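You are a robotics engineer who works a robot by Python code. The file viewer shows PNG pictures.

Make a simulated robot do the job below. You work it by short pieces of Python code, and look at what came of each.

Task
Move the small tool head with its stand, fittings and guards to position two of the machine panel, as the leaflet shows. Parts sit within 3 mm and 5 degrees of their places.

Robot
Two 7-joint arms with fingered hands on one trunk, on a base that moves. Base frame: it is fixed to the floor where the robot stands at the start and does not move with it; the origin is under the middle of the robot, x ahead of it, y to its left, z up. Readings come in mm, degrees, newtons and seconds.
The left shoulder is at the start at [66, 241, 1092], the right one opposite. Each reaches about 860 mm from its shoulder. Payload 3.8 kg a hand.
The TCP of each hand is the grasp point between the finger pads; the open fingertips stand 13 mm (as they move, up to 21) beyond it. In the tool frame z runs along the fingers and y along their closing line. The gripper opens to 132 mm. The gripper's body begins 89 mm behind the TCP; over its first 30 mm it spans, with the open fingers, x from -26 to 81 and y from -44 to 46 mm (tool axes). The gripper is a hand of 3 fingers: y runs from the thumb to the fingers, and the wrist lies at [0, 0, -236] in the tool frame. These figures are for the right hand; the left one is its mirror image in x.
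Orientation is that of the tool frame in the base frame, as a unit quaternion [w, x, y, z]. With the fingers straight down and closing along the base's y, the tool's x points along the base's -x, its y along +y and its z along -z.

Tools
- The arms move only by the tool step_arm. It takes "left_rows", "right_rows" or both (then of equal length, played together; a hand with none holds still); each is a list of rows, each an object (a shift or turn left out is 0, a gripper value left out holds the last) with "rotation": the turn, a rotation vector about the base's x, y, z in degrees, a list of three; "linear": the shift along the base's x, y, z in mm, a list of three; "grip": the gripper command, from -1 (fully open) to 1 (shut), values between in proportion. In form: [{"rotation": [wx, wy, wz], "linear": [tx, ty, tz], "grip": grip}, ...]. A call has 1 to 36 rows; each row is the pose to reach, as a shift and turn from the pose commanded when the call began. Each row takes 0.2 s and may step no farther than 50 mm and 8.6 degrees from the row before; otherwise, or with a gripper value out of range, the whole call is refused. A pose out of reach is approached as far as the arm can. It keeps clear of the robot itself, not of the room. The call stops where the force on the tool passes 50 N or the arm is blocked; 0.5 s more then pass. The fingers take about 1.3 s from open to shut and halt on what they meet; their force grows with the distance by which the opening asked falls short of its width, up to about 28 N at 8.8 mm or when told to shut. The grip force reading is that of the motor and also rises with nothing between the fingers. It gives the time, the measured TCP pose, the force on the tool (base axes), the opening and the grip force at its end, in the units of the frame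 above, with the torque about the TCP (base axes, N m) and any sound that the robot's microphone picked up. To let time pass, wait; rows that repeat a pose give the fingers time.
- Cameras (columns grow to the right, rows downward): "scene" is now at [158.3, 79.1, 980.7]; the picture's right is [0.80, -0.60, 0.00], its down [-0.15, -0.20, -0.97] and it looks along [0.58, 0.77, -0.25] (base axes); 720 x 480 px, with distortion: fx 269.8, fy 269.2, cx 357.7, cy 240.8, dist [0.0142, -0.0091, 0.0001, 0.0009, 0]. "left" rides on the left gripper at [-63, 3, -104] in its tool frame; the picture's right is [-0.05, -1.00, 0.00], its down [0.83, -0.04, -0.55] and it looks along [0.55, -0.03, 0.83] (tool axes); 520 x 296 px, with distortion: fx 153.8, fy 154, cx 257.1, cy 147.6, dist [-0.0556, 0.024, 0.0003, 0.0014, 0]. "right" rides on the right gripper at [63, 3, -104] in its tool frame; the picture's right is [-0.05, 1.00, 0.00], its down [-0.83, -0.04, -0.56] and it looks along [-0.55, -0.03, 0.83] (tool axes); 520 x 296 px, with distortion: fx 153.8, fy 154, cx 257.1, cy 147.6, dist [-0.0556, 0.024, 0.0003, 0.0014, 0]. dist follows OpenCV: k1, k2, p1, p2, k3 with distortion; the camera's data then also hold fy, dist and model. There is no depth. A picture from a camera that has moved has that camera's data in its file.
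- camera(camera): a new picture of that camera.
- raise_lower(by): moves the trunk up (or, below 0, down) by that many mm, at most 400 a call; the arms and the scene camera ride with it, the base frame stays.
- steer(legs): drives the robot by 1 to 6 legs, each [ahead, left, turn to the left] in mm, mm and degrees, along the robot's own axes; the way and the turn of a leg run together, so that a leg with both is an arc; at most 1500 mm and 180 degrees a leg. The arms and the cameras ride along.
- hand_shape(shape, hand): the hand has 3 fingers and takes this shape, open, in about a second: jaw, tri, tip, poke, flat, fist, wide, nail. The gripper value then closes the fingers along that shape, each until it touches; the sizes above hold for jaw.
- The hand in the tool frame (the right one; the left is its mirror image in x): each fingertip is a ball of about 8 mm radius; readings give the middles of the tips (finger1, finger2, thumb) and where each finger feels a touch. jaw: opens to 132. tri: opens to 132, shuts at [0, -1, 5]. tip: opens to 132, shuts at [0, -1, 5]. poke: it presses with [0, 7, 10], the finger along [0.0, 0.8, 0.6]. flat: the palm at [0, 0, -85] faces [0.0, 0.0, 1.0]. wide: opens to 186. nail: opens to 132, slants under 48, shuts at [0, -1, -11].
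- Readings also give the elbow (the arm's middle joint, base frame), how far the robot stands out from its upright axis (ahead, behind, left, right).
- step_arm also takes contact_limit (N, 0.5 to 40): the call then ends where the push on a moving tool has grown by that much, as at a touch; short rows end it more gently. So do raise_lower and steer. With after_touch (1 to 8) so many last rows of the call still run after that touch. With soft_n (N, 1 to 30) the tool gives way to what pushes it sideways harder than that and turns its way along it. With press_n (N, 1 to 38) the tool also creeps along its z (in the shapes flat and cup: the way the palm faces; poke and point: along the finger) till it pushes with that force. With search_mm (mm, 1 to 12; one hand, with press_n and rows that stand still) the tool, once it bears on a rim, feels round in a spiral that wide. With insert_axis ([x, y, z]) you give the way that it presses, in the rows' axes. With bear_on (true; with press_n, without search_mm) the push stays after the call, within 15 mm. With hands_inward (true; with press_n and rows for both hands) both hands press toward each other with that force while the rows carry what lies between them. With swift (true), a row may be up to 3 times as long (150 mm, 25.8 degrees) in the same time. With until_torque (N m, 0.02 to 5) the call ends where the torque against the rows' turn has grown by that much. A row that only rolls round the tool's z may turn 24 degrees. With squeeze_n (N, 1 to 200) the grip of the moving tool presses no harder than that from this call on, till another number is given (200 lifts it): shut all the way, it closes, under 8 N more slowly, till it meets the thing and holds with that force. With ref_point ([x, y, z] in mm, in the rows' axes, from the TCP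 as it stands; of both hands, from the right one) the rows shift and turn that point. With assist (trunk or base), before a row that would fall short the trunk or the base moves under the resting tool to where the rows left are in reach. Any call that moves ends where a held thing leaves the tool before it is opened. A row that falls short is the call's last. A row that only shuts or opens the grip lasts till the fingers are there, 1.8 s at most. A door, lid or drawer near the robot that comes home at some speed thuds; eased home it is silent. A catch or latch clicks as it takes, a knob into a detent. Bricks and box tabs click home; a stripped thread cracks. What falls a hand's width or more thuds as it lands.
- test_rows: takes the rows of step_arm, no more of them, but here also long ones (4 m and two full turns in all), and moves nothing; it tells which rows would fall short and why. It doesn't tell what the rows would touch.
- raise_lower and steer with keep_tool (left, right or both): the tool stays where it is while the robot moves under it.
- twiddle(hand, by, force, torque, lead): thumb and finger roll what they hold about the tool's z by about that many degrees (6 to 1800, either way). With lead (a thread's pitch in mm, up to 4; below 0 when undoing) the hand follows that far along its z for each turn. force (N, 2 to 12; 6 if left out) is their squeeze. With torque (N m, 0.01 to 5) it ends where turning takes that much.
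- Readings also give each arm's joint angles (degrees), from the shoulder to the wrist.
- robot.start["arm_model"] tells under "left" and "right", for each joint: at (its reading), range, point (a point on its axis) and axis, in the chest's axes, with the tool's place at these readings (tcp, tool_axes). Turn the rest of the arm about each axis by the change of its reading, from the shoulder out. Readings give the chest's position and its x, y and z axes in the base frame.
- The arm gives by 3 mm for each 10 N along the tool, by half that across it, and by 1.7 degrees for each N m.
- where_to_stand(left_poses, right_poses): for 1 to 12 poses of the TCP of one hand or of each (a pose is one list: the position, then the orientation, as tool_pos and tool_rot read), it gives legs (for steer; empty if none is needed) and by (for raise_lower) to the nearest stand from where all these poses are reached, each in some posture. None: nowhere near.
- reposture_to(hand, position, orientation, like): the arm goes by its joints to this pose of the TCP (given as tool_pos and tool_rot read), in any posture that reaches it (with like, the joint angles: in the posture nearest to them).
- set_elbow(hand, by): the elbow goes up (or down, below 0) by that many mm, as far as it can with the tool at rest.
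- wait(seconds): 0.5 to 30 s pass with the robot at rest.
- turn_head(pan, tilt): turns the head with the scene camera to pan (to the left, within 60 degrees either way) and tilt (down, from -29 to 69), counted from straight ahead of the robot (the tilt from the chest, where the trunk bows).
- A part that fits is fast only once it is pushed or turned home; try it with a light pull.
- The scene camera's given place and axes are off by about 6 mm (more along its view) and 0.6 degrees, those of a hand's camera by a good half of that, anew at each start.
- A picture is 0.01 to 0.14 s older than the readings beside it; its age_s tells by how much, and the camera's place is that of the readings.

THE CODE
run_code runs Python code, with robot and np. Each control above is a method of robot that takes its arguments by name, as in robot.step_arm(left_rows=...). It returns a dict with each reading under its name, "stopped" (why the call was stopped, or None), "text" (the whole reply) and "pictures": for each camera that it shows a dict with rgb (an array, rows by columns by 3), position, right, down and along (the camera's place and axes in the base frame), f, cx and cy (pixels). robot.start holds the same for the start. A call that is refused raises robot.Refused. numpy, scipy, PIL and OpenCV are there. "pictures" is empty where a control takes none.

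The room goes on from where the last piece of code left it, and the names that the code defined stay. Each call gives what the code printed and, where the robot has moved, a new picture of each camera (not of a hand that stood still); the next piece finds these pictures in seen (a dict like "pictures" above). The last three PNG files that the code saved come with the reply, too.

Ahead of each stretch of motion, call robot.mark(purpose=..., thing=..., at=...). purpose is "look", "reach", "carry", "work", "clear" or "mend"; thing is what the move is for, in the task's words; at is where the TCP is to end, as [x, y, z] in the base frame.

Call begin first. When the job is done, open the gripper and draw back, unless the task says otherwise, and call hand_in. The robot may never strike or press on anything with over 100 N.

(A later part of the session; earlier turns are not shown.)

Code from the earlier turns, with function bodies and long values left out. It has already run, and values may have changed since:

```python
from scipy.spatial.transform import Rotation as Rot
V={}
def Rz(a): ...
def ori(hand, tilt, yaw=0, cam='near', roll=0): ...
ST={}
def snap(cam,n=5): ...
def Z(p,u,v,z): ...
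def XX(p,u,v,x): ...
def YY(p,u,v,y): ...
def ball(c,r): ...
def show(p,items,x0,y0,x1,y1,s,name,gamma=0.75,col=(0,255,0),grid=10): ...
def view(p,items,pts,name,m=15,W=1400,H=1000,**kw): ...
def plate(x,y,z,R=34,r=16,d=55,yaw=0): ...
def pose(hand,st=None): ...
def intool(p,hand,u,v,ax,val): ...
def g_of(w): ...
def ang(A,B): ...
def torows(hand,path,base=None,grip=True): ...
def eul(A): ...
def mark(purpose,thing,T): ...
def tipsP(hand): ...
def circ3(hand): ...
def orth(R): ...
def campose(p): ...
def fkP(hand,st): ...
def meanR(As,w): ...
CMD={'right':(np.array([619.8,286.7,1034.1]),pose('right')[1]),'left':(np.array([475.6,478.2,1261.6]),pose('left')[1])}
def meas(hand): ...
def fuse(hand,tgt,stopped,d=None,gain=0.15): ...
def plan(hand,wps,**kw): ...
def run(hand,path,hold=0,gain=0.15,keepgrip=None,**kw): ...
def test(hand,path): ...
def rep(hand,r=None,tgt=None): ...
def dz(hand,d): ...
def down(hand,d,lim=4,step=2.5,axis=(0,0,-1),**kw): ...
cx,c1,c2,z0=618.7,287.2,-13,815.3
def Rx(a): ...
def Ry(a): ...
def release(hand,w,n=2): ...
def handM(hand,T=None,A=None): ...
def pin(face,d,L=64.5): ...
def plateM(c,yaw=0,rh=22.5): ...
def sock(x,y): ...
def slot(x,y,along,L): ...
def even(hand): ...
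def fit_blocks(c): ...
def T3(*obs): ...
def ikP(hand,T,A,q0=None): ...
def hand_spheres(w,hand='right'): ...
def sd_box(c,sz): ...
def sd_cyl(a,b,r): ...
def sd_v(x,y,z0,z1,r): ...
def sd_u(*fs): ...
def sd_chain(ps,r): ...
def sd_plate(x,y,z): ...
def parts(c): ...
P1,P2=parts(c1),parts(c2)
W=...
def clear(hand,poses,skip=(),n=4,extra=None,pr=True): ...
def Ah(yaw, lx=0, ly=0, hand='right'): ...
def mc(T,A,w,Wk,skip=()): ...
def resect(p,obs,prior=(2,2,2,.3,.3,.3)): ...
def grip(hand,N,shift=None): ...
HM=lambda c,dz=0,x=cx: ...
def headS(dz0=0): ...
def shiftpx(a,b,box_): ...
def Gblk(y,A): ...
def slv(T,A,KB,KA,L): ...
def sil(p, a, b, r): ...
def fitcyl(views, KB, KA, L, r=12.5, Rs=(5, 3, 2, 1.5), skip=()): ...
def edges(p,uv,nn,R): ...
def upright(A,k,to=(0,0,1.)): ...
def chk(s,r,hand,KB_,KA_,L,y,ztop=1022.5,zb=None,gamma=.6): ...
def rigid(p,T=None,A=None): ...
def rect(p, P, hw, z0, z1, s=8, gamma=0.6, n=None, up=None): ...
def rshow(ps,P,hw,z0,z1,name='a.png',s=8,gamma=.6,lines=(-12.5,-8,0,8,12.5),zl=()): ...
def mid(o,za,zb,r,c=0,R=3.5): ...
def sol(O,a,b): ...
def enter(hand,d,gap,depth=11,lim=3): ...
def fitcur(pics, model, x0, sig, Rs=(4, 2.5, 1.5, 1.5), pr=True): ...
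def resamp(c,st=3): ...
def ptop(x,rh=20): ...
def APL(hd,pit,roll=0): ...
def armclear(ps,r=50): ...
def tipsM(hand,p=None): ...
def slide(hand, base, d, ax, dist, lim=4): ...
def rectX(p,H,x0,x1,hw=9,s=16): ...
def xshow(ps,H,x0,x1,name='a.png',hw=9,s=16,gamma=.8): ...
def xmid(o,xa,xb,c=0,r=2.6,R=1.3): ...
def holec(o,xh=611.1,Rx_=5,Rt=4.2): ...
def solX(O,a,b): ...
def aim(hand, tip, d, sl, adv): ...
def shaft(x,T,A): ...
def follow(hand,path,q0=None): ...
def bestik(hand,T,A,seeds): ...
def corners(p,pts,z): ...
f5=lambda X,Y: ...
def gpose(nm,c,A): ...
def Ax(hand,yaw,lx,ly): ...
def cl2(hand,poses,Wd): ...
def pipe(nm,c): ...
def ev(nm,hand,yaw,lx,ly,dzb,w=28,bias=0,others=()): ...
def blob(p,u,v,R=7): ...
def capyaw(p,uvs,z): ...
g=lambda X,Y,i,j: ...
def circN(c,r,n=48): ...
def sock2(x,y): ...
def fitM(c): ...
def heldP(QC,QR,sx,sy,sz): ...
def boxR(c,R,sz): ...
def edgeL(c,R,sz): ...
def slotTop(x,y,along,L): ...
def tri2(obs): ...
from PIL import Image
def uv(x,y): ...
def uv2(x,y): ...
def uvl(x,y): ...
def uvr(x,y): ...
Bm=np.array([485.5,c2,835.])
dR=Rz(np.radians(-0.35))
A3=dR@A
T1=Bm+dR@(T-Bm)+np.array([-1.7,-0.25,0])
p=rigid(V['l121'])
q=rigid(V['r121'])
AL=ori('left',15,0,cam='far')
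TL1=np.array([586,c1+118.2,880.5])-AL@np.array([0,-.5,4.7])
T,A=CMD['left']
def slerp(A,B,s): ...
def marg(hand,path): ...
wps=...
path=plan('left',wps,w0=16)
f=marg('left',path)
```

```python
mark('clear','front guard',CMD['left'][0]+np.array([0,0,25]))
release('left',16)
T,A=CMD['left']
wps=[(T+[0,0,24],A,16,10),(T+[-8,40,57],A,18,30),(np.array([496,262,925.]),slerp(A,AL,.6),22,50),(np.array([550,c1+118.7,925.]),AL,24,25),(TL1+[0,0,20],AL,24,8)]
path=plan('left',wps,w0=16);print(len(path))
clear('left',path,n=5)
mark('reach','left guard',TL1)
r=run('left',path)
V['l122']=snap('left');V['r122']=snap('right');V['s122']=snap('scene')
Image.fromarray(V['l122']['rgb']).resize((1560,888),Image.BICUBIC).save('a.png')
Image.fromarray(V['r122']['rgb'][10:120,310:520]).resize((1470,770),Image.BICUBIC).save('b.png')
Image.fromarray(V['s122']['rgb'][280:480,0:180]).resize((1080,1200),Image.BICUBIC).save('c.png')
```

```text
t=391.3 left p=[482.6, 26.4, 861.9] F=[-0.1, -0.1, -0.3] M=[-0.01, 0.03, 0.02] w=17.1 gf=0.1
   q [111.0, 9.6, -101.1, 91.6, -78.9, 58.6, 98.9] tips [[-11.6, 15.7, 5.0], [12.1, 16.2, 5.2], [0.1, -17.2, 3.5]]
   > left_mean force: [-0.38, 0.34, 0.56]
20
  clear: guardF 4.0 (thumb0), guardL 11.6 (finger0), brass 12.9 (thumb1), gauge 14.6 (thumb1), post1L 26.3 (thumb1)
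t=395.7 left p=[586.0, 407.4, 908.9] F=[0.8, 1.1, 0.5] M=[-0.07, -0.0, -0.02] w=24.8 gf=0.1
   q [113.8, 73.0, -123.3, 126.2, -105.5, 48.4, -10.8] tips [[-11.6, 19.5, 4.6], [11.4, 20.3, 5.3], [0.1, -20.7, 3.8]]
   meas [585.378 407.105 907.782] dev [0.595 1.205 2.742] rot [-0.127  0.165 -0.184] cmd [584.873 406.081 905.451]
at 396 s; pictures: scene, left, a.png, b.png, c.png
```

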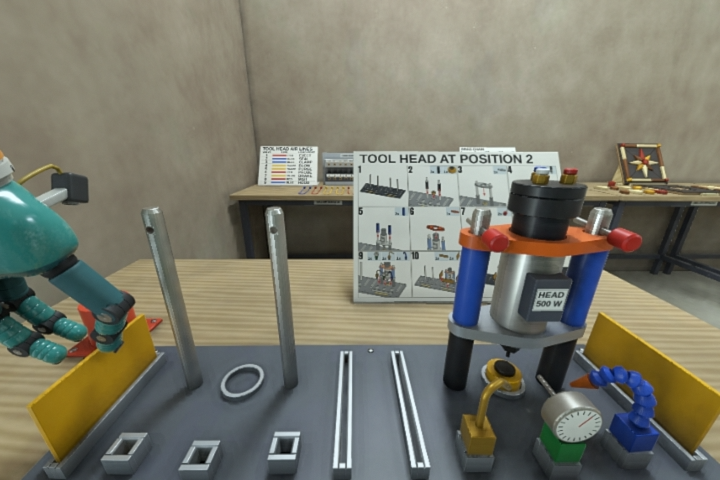

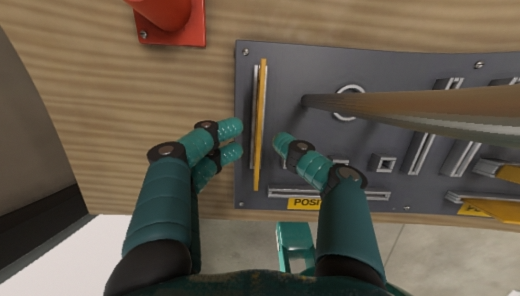

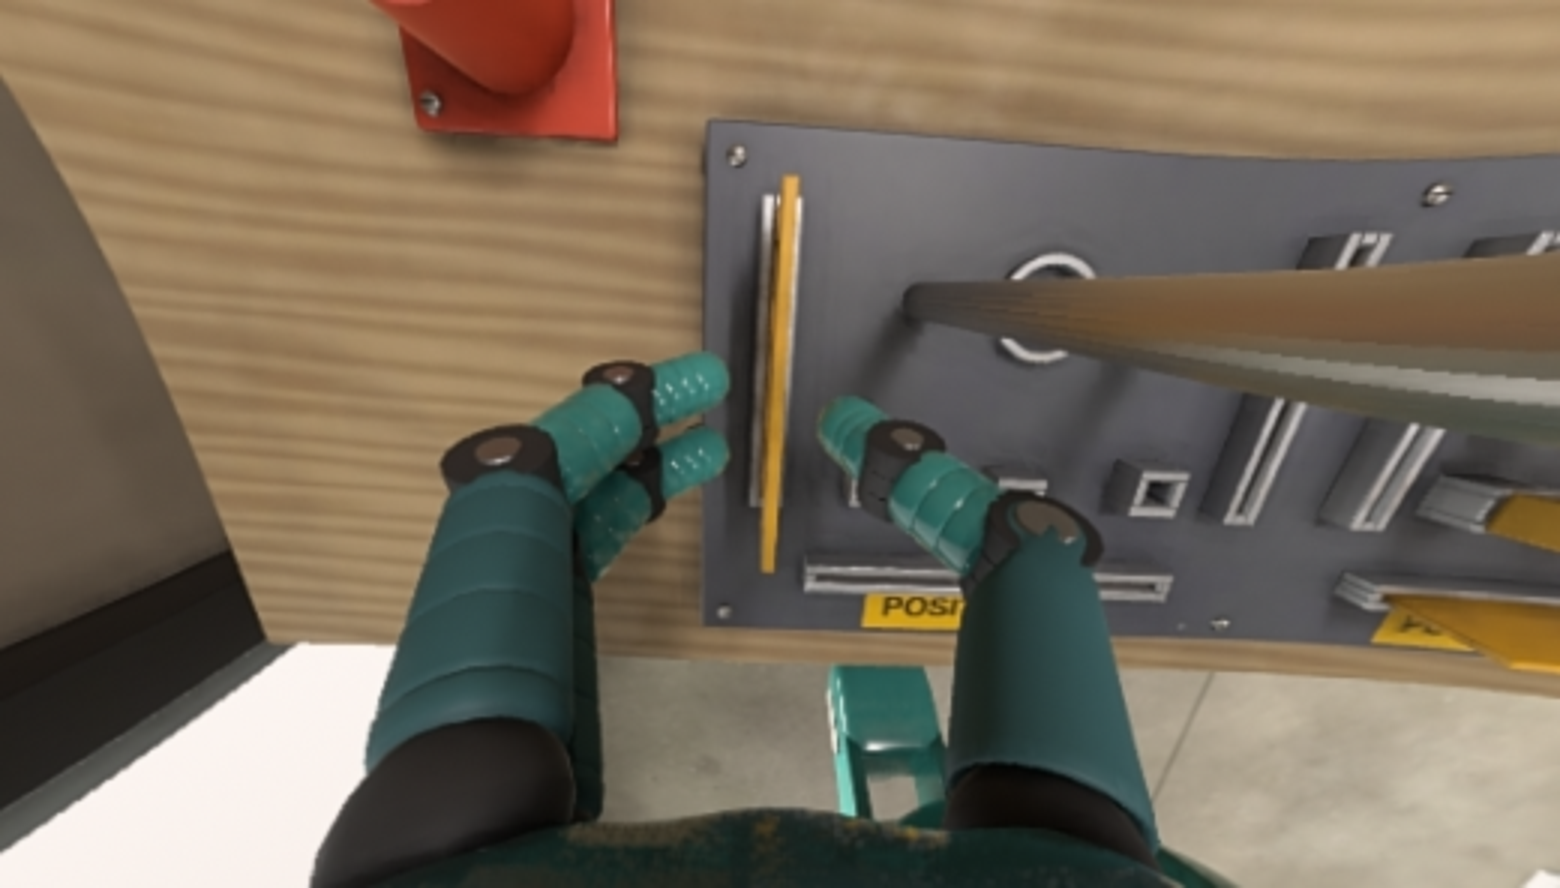

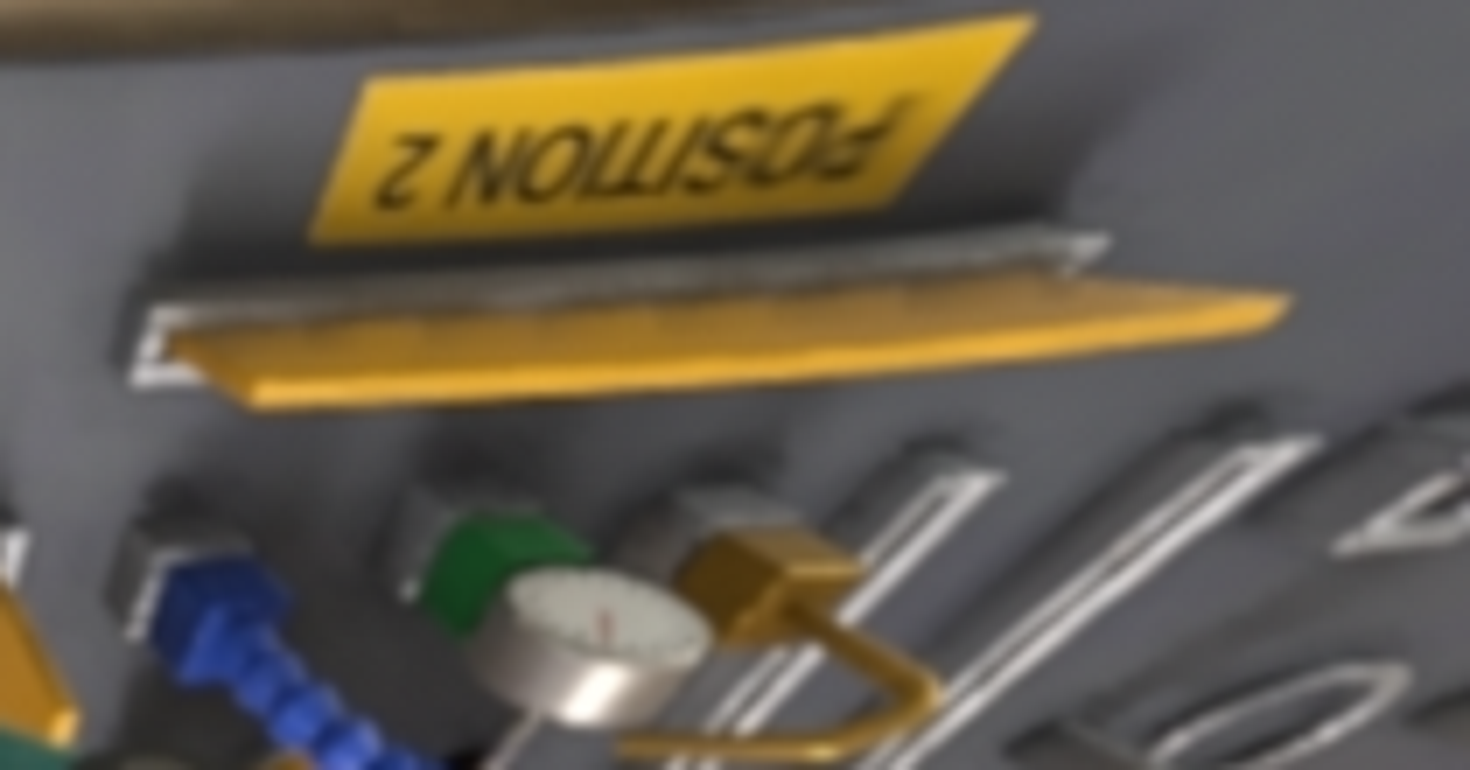

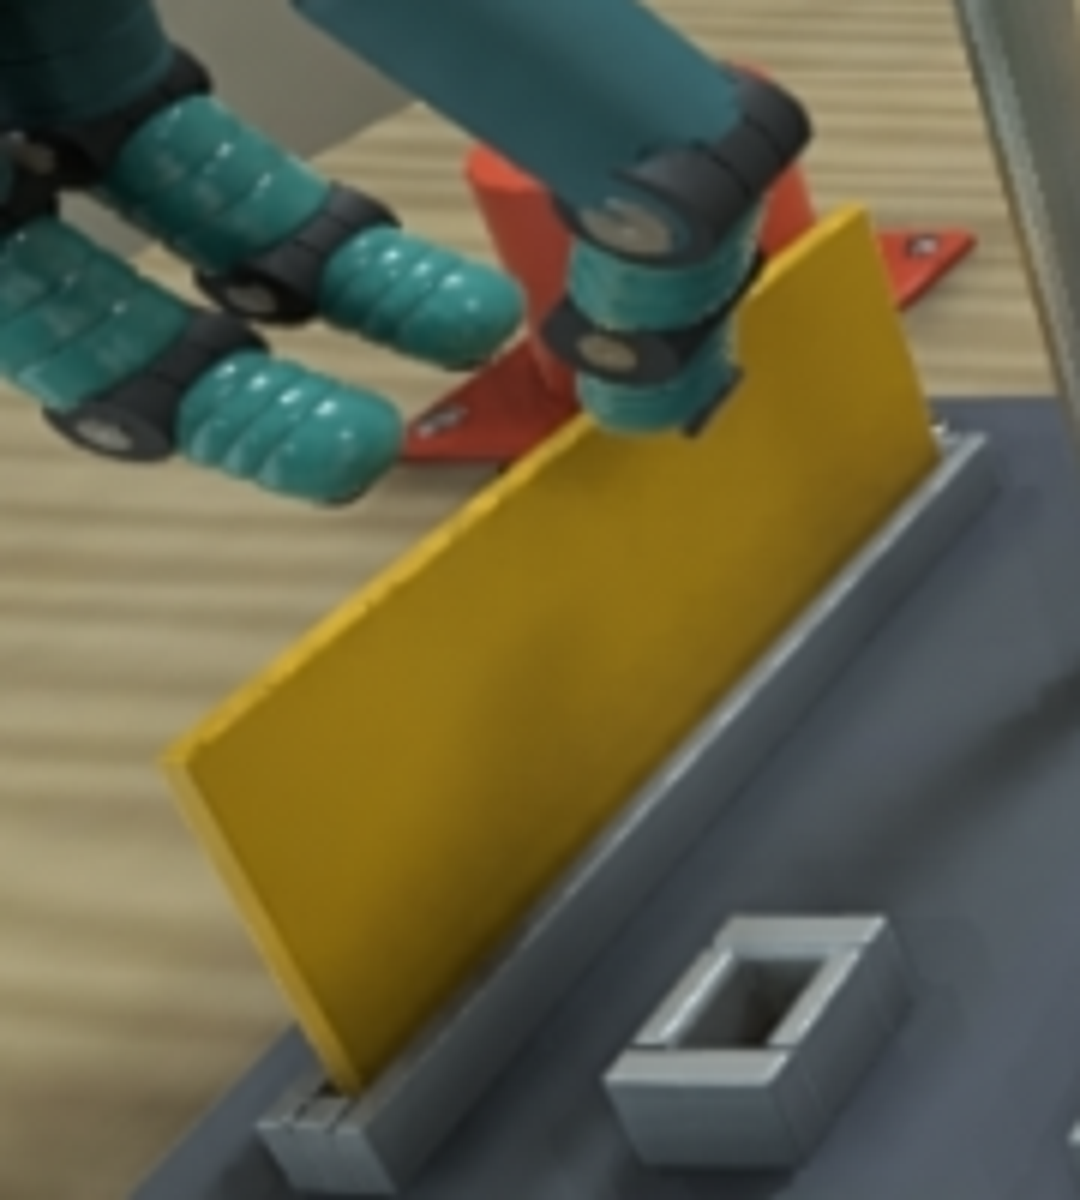

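```python
q=rigid(V['r122']);q1=rigid(V['r121']);p=rigid(V['l122'])
for nm,qq,a,b in (('held',q1,(248,413),(1268,320)),('free',q,(256,397),(1283,305))):
    print(nm,Z(qq,*uvr(*a),865.3),Z(qq,*uvr(*b),865.3))
print('slot',Z(q,*uvr(150,305),829),Z(q,*uvr(130,385),829),Z(q,*uvr(1112,236),829))
Image.fromarray(V['r122']['rgb'][45:85,322:362]).resize((1000,1000),Image.BICUBIC).save('b.png')
Image.fromarray(V['r121']['rgb'][45:85,322:362]).resize((1000,1000),Image.BICUBIC).save('c.png')
Image.fromarray(V['l122']['rgb'][180:230,435:520]).resize((1360,800),Image.BICUBIC).save('a.png')
```

```text
held [ 482.29  -102.328  865.3  ] [479.698  75.928 865.3  ]
free [ 479.514 -101.956  865.3  ] [477.58   75.409 865.3  ]
slot [ 475.082 -108.334  829.   ] [ 490.339 -107.599  829.   ] [474.834  83.068 829.   ]
at 396 s; pictures: b.png, c.png, a.png
```

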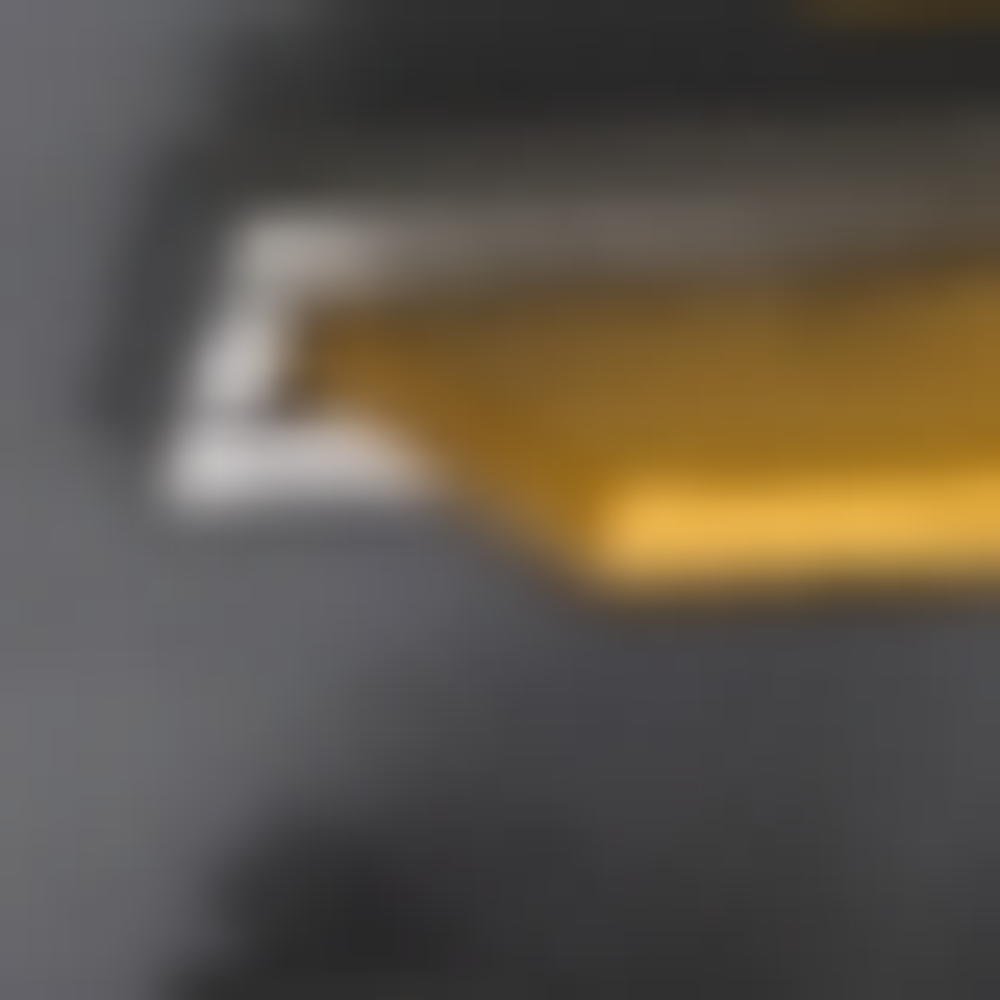

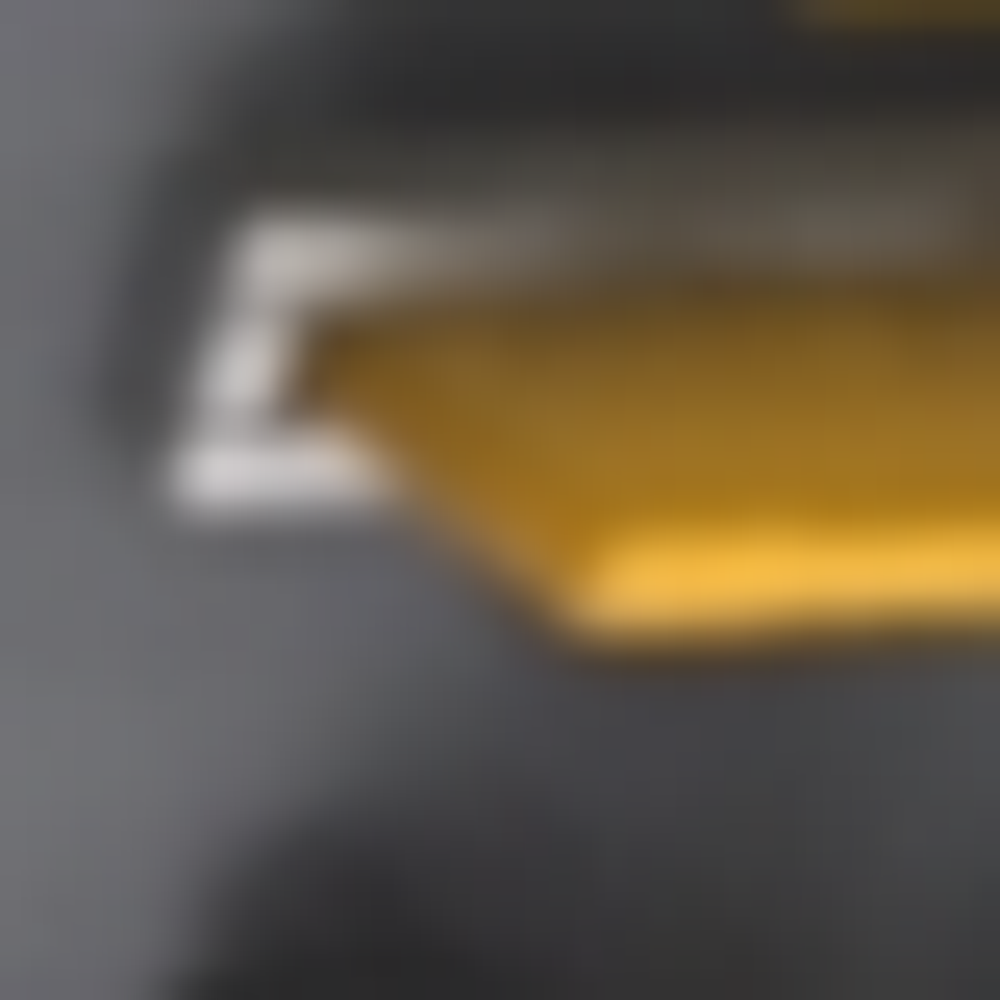

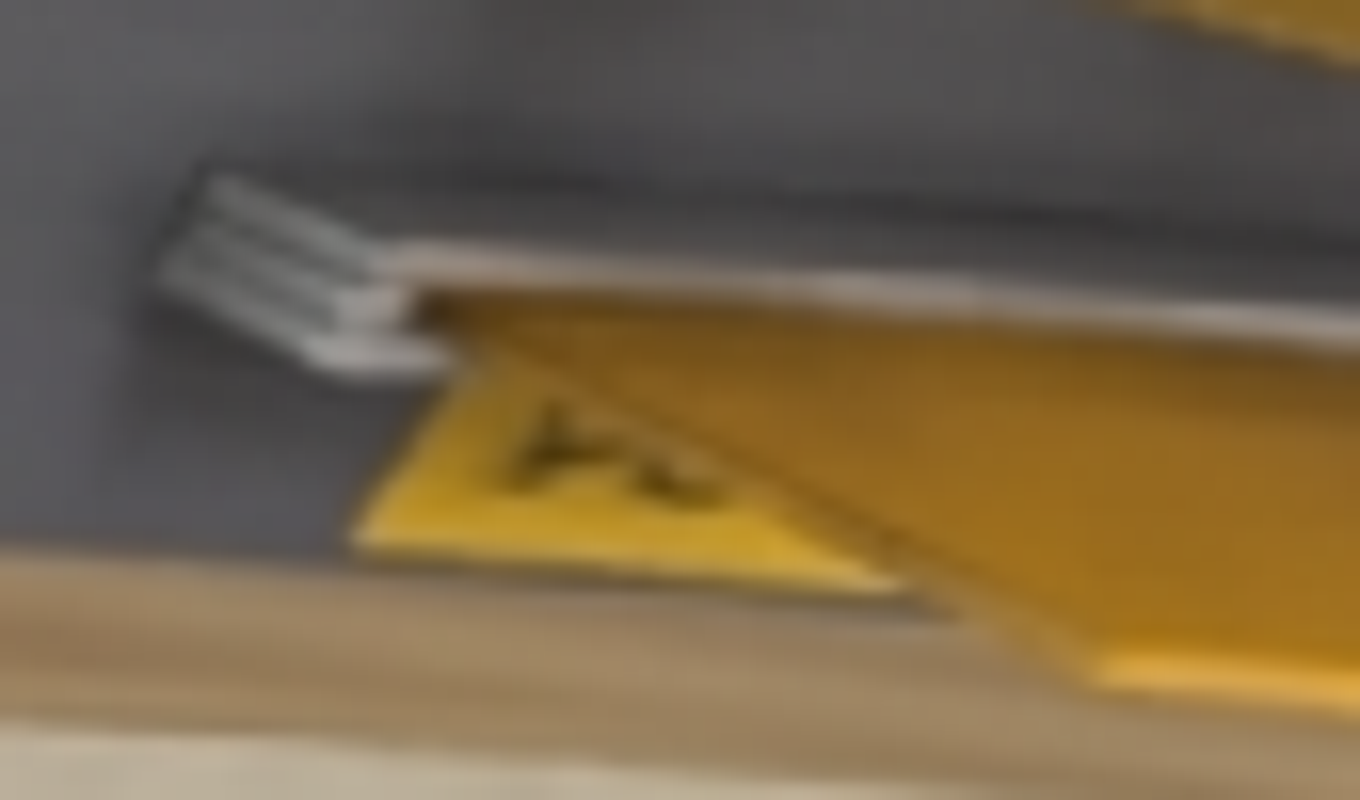

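```python
def uva(x,y): return (435+(x+.5)/16-.5,180+(y+.5)/16-.5)
def uvb(x,y): return (322+(x+.5)/25-.5,45+(y+.5)/25-.5)
print('L cam: slot top end corners',Z(p,*uva(385,238),829),Z(p,*uva(315,378),829))
print('L cam: guard top corner mid',Z(p,*uva(1095,672),865.3),YY(p,*uva(1095,672),76), 'at rim',Z(p,*uva(440,315),829))
print('R cam: top mid',Z(q,*uvb(600,535),865.3),'held',Z(q1,*uvb(585,590),865.3),'rim',Z(q,*uvb(305,345),829),'slot',Z(q,*uvb(245,208),829),Z(q,*uvb(160,515),829))
print(tri2([(p,*uva(1095,672)),(q,*uvr(1283,305))]))
print(tri2([(p,*uva(315,378)),(q,*uvr(1112,236))]))
a=np.concatenate([V[k]['rgb'][300:470,570:720] for k in ('s116','s117','s122')],1)
Image.fromarray(a).resize((1800,680),Image.BICUBIC).save('a.png')
a=np.concatenate([V[k]['rgb'][305:335,585:620] for k in ('s116','s117','s122')],1)
Image.fromarray(a).resize((1680,480),Image.BICUBIC).save('b.png')
```

```text
L cam: slot top end corners [491.861  84.76  829.   ] [475.31   83.527 829.   ]
L cam: guard top corner mid [479.427  78.117 865.3  ] [478.535  76.    864.284] at rim [483.495  75.814 829.   ]
R cam: top mid [ 479.036 -102.966  865.3  ] held [ 481.722 -102.664  865.3  ] rim [ 482.004 -102.015  829.   ] slot [ 474.71  -107.998  829.   ] [ 491.106 -107.694  829.   ]
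(array([478.264,  76.435, 864.489]), [array([-0.2,  0.3]), array([-0.7,  0.4])])
(array([475.022,  83.235, 828.818]), [array([-0.1,  0.1]), array([-0.2,  0.1])])
at 396 s; pictures: a.png, b.png
```

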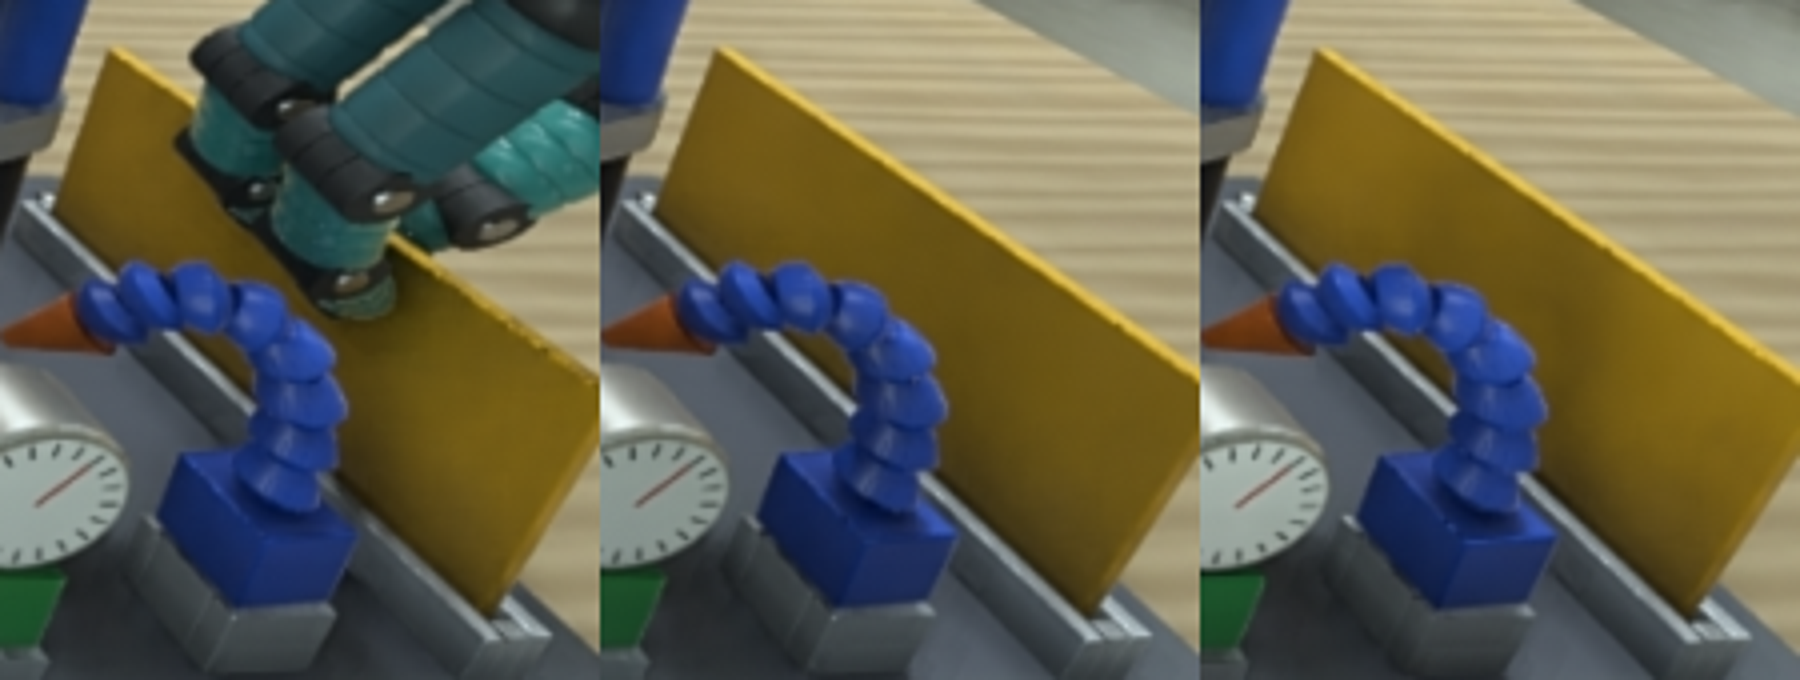

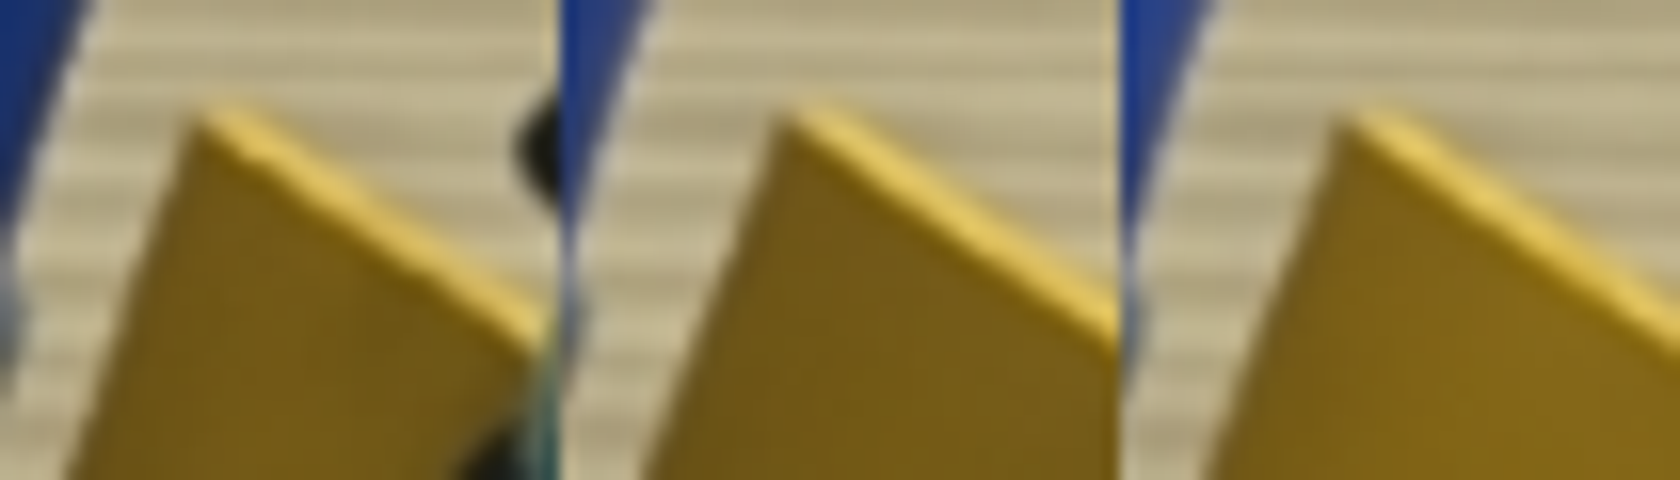

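```python
s=V['s122']
Image.fromarray(s['rgb'][300:380,565:625]).resize((840,1120),Image.BICUBIC).save('a.png')
Image.fromarray(s['rgb'][385:475,660:720]).resize((780,1170),Image.BICUBIC).save('b.png')
Image.fromarray(V['r122']['rgb'][78:170,285:330]).resize((585,1196),Image.BICUBIC).save('c.png')
```

```text
at 396 s; pictures: a.png, b.png, c.png
```

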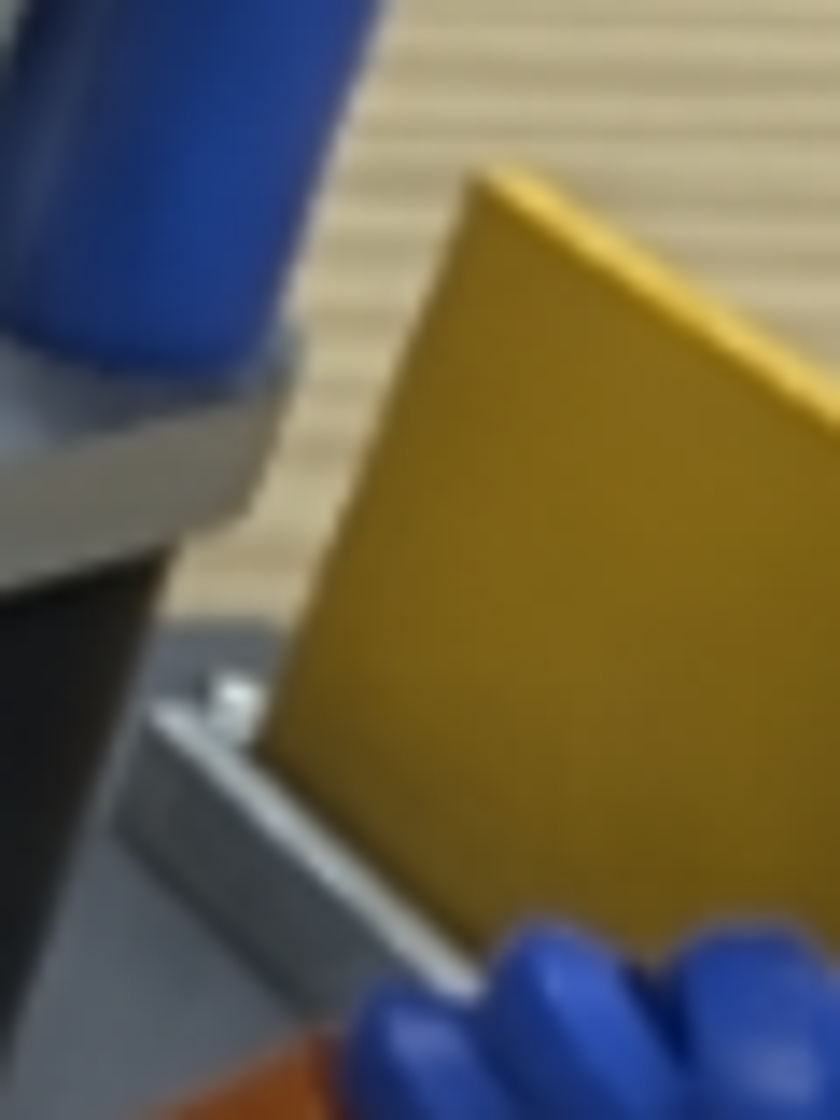

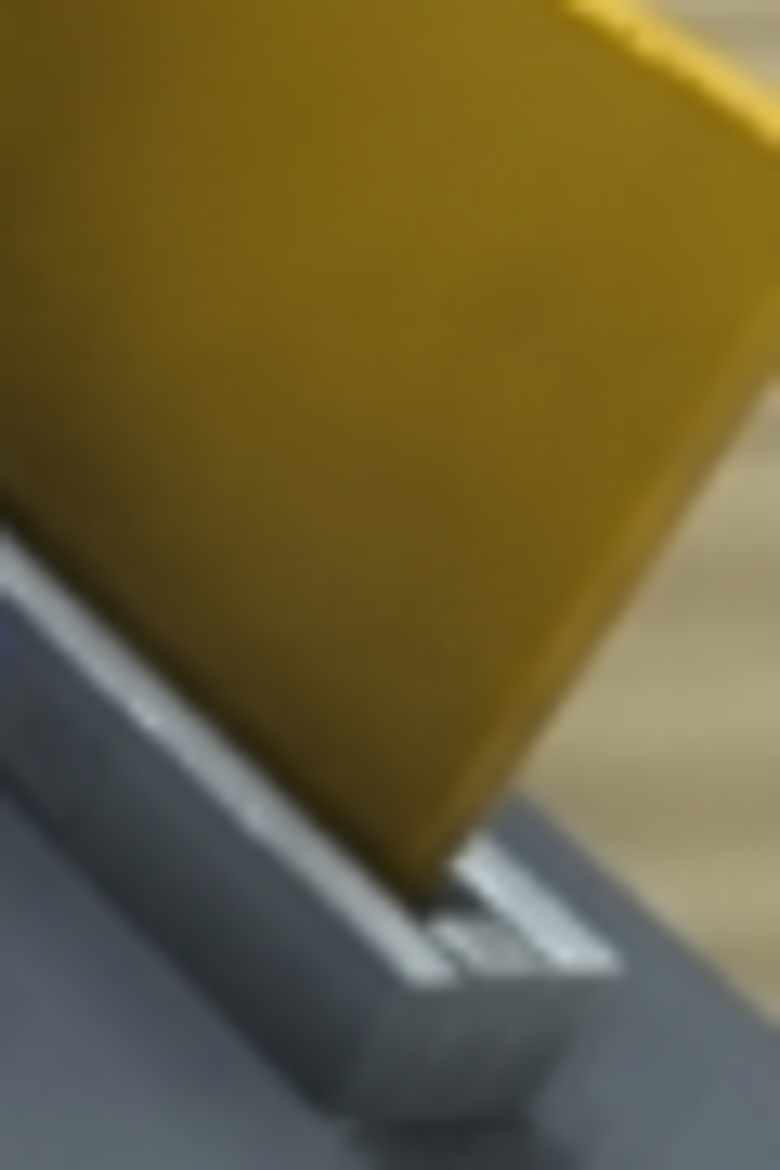

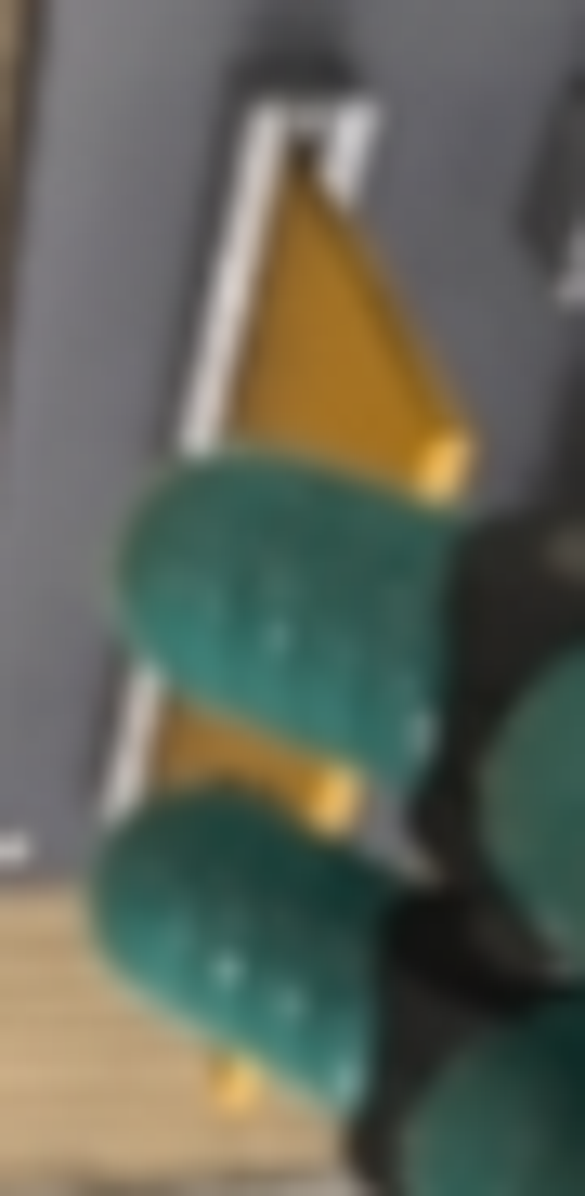

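```python
ua=lambda x,y:(565+(x+.5)/14-.5,300+(y+.5)/14-.5)
ub=lambda x,y:(660+(x+.5)/13-.5,385+(y+.5)/13-.5)
uc=lambda x,y:(285+(x+.5)/13-.5,78+(y+.5)/13-.5)
print('scene far edge',XX(s,*ua(470,178),649.4),XX(s,*ua(258,745),649.4))
print('scene near edge (outer)',XX(s,*ub(780,375),529.4),XX(s,*ub(470,835),529.4),'(inner)',XX(s,*ub(780,265),529.4),XX(s,*ub(405,860),529.4))
print('scene slot near',Z(s,*ub(412,985),829),Z(s,*ub(625,972),829))
print('R slot',Z(q,*uc(253,100),829),Z(q,*uc(380,100),829))
print('R guard top near',XX(q,*uc(455,435),528.8),Z(q,*uc(455,435),890),'rim',Z(q,*uc(300,165),829),' far top',Z(q,*uc(232,1105),890))
print(tri2([(s,*ua(492,168)),(q,*uc(232,1105))]))
# left guard
u3=lambda x,y:((x+.5)/3-.5,(y+.5)/3-.5); u6=lambda x,y:((x+.5)/6-.5,280+(y+.5)/6-.5)
print('L: top far',Z(p,*u3(792,177),890),'top near',Z(p,*u3(768,572),890),'slot far',Z(p,*u3(764,196),829),Z(p,*u3(803,198),829),'slot near',Z(p,*u3(752,506),829))
print(tri2([(p,*u3(792,177)),(s,*u6(855,207))]));print(tri2([(p,*u3(768,572)),(s,*u6(173,760))]))
print('scene L edge near',XX(s,*u6(175,765),529.4),XX(s,*u6(350,1090),529.4),'far',XX(s,*u6(865,207),649.4),XX(s,*u6(940,455),649.4))
```

```text
scene far edge [ 649.4   -130.295  889.564] [ 649.4   -129.197  829.64 ]
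scene near edge (outer) [ 529.4   -134.342  874.844] [ 529.4  -132.6   833.27] (inner) [ 529.4   -129.557  884.379] [ 529.4   -128.878  831.161]
scene slot near [ 523.013 -123.082  829.   ] [ 522.825 -138.218  829.   ]
R slot [ 520.805 -137.793  829.   ] [ 521.578 -121.572  829.   ]
R guard top near [ 528.8   -131.166  888.842] [ 527.947 -131.812  890.   ] rim [ 529.816 -129.923  829.   ]  far top [ 647.243 -132.216  890.   ]
(array([ 648.828, -131.784,  889.923]), [array([0.2, 0.7]), array([0. , 0.4])])
L: top far [648.489 404.698 890.   ] top near [528.589 405.026 890.   ] slot far [654.361 412.267 829.   ] [654.486 397.235 829.   ] slot near [523.228 411.678 829.   ]
(array([648.251, 404.893, 890.084]), [array([-0.3,  0.3]), array([ 0.3, -0.1])])
(array([528.767, 404.982, 890.162]), [array([ 0.1, -0.1]), array([-0.1,  0. ])])
scene L edge near [529.4   405.986 888.547] [529.4   407.063 826.576] far [649.4   404.395 889.086] [649.4   404.596 828.767]
at 396 s; pictures: none, as the robot has not moved
```

```python
for ro in (0,2,3.3):
  for tl in (15,):
    A_=Rx(ro)@ori('left',tl,0,cam='far')
    for X_ in (586,578):
        T_=np.array([X_,c2+118.2,880.5])-A_@np.array([0,-.5,4.7])
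        print(ro,tl,X_);clear('left',[(T_,A_,4),(T_+[0,0,20],A_,4),(T_,A_,16)],n=5)
print(CMD['left'])
print('tips in picture',[np.round(x,1) for x in (Z(p,*u3(730,378),900),Z(p,*u3(728,452),896),Z(p,*u3(818,425),899))])
```

```text
0 15 586
  clear: pinL 13.0 (body), grey 21.5 (thumb1), blueL 22.0 (thumb1), orange 25.8 (body), brass 25.8 (thumb1)
0 15 578
  clear: pinL 16.3 (body), brass 21.5 (thumb1), grey 28.2 (thumb1), blueL 29.7 (thumb1), orange 32.4 (body)
2 15 586
  clear: pinL 9.3 (body), grey 20.7 (thumb1), blueL 21.6 (thumb1), orange 23.7 (body), brass 24.2 (thumb1)
2 15 578
  clear: pinL 13.1 (body), brass 19.8 (thumb1), grey 27.5 (thumb1), blueL 29.3 (thumb1), orange 30.5 (body)
3.3 15 586
  clear: pinL 7.0 (body), grey 20.2 (thumb1), blueL 21.3 (thumb1), orange 22.4 (body), brass 23.1 (thumb1)
3.3 15 578
  clear: pinL 11.1 (body), brass 18.6 (thumb1), grey 27.0 (thumb1), blueL 29.1 (thumb1), orange 29.2 (cam)
(array([584.873, 406.081, 905.451]), array([[-0.966,  0.   ,  0.258],
       [ 0.   ,  1.   , -0.   ],
       [-0.258, -0.   , -0.966]]))
tips in picture [array([596.3, 418.8, 900. ]), array([573.5, 419.1, 896. ]), array([583.9, 393.6, 899. ])]
at 396 s; pictures: none, as the robot has not moved
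```

```python
T,A=CMD['left']
AL3=Rx(3.0)@AL
TL1=np.array([579.5,T[1]-0.75-1.0,880.0])-AL3@np.array([0,-1.0,4.7]);print(TL1)
mark('reach','left guard',TL1)
path=[(T+(TL1-T)*s_,slerp(A,AL3,s_),w_) for s_,w_ in ((.3,24),(.65,22),(.9,20),(1,18))]
clear('left',path,n=3)
r=run('left',path)
V['l123']=snap('left')
Image.fromarray(V['l123']['rgb'][30:260,200:320]).resize((600,1150),Image.BICUBIC).save('a.png')
```

```text
[578.284 405.092 884.586]
  clear: guardL 6.8 (finger0), post1L 27.9 (thumb1), slots1 41.0 (nail)
t=397.0 left p=[578.2, 403.8, 885.5] F=[-0.0, -0.3, -0.4] M=[-0.01, -0.01, 0.01] w=17.5 gf=0.1
   q [111.0, 69.3, -123.4, 126.9, -111.6, 50.7, -4.4] tips [[-12.3, 17.1, 5.5], [11.8, 15.8, 4.9], [-0.4, -17.0, 4.0]]
   meas [578.195 404.596 884.907] dev [-0.089 -0.496  0.321] rot [-0.053 -0.066 -0.19 ] cmd [578.27  405.017 884.634]
at 397 s; pictures: scene, left, a.png
```

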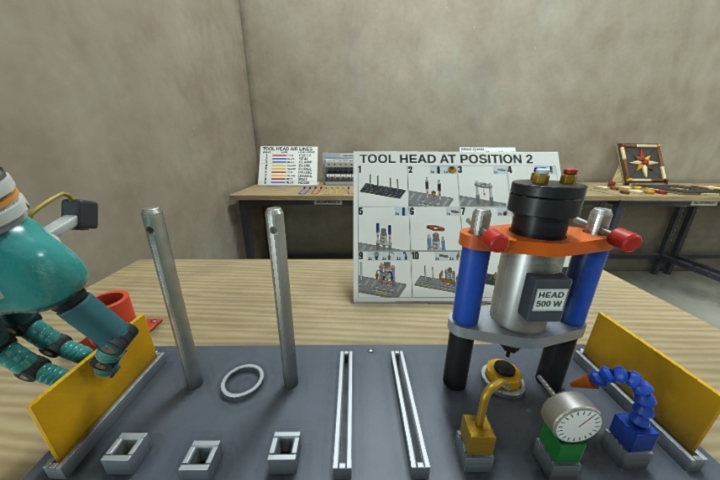

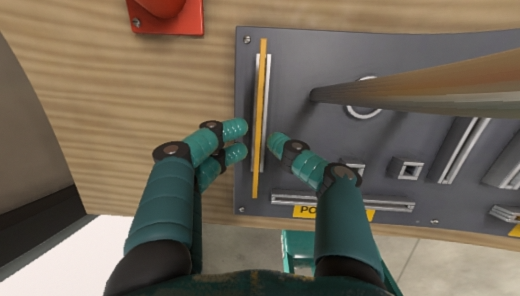

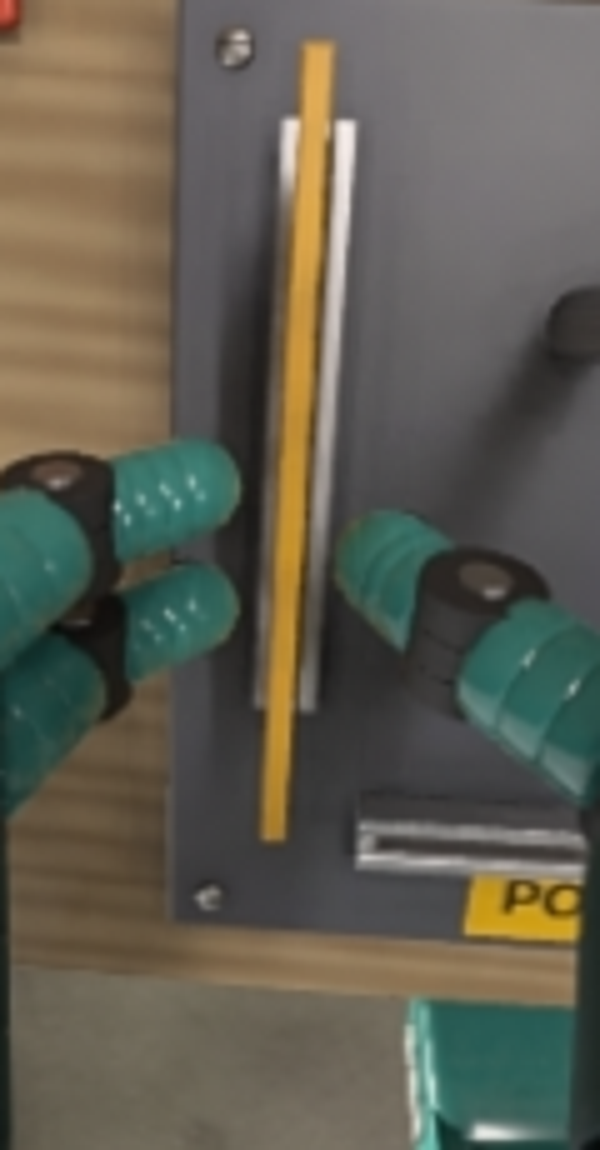

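```python
r=grip('left',20)
TLg,ALg=CMD['left']
if len(ST['left_touch'])==3:
    mark('carry','left guard',TLg+np.array([0,c2-c1,0]))
    r=run('left',[(TLg+np.array([0,0,z]),ALg,0.) for z in (3,7,12,17,22)],contact_limit=6)
V['l124']=snap('left');V['s124']=snap('scene')
Image.fromarray(V['l124']['rgb'][30:260,200:320]).resize((600,1150),Image.BICUBIC).save('a.png')
Image.fromarray(V['s124']['rgb'][280:480,0:180]).resize((1080,1200),Image.BICUBIC).save('c.png')
```

```text
t=398.4 left p=[578.4, 403.8, 885.6] F=[-0.1, -0.7, 0.6] M=[0.04, 0.01, -0.01] w=0.1 gf=19.9
   q [111.0, 69.3, -123.4, 126.8, -111.6, 50.7, -4.4] tips [[-12.9, 7.0, 4.9], [12.8, 6.9, 4.8], [-0.3, -7.8, 4.2]]
   > left_mean force: [0.11, 0.08, -0.01]
   > left_touch: [[-11.7, 1.4, 5.3], [11.7, 1.9, 5.5], [-0.9, -2.3, 3.8]]
t=400.1 left p=[578.7, 405.0, 909.1] F=[-0.1, 0.0, -0.2] M=[-0.0, -0.03, 0.02] w=0.1 gf=20.2
   q [113.8, 71.4, -122.5, 127.9, -107.7, 52.3, -7.2] tips [[-12.2, 8.4, 4.6], [12.8, 6.9, 4.8], [-0.3, -7.8, 4.2]]
   > left_touch: [[-12.1, 2.6, 4.1], [10.6, 2.2, 5.4], [0.3, -1.7, 4.1]]
   meas [578.414 405.187 908.161] dev [0.144 0.17  1.527] rot [-0.006 -0.051 -0.207] cmd [578.292 405.043 906.863]
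at 400 s; pictures: scene, left, a.png, c.png
```

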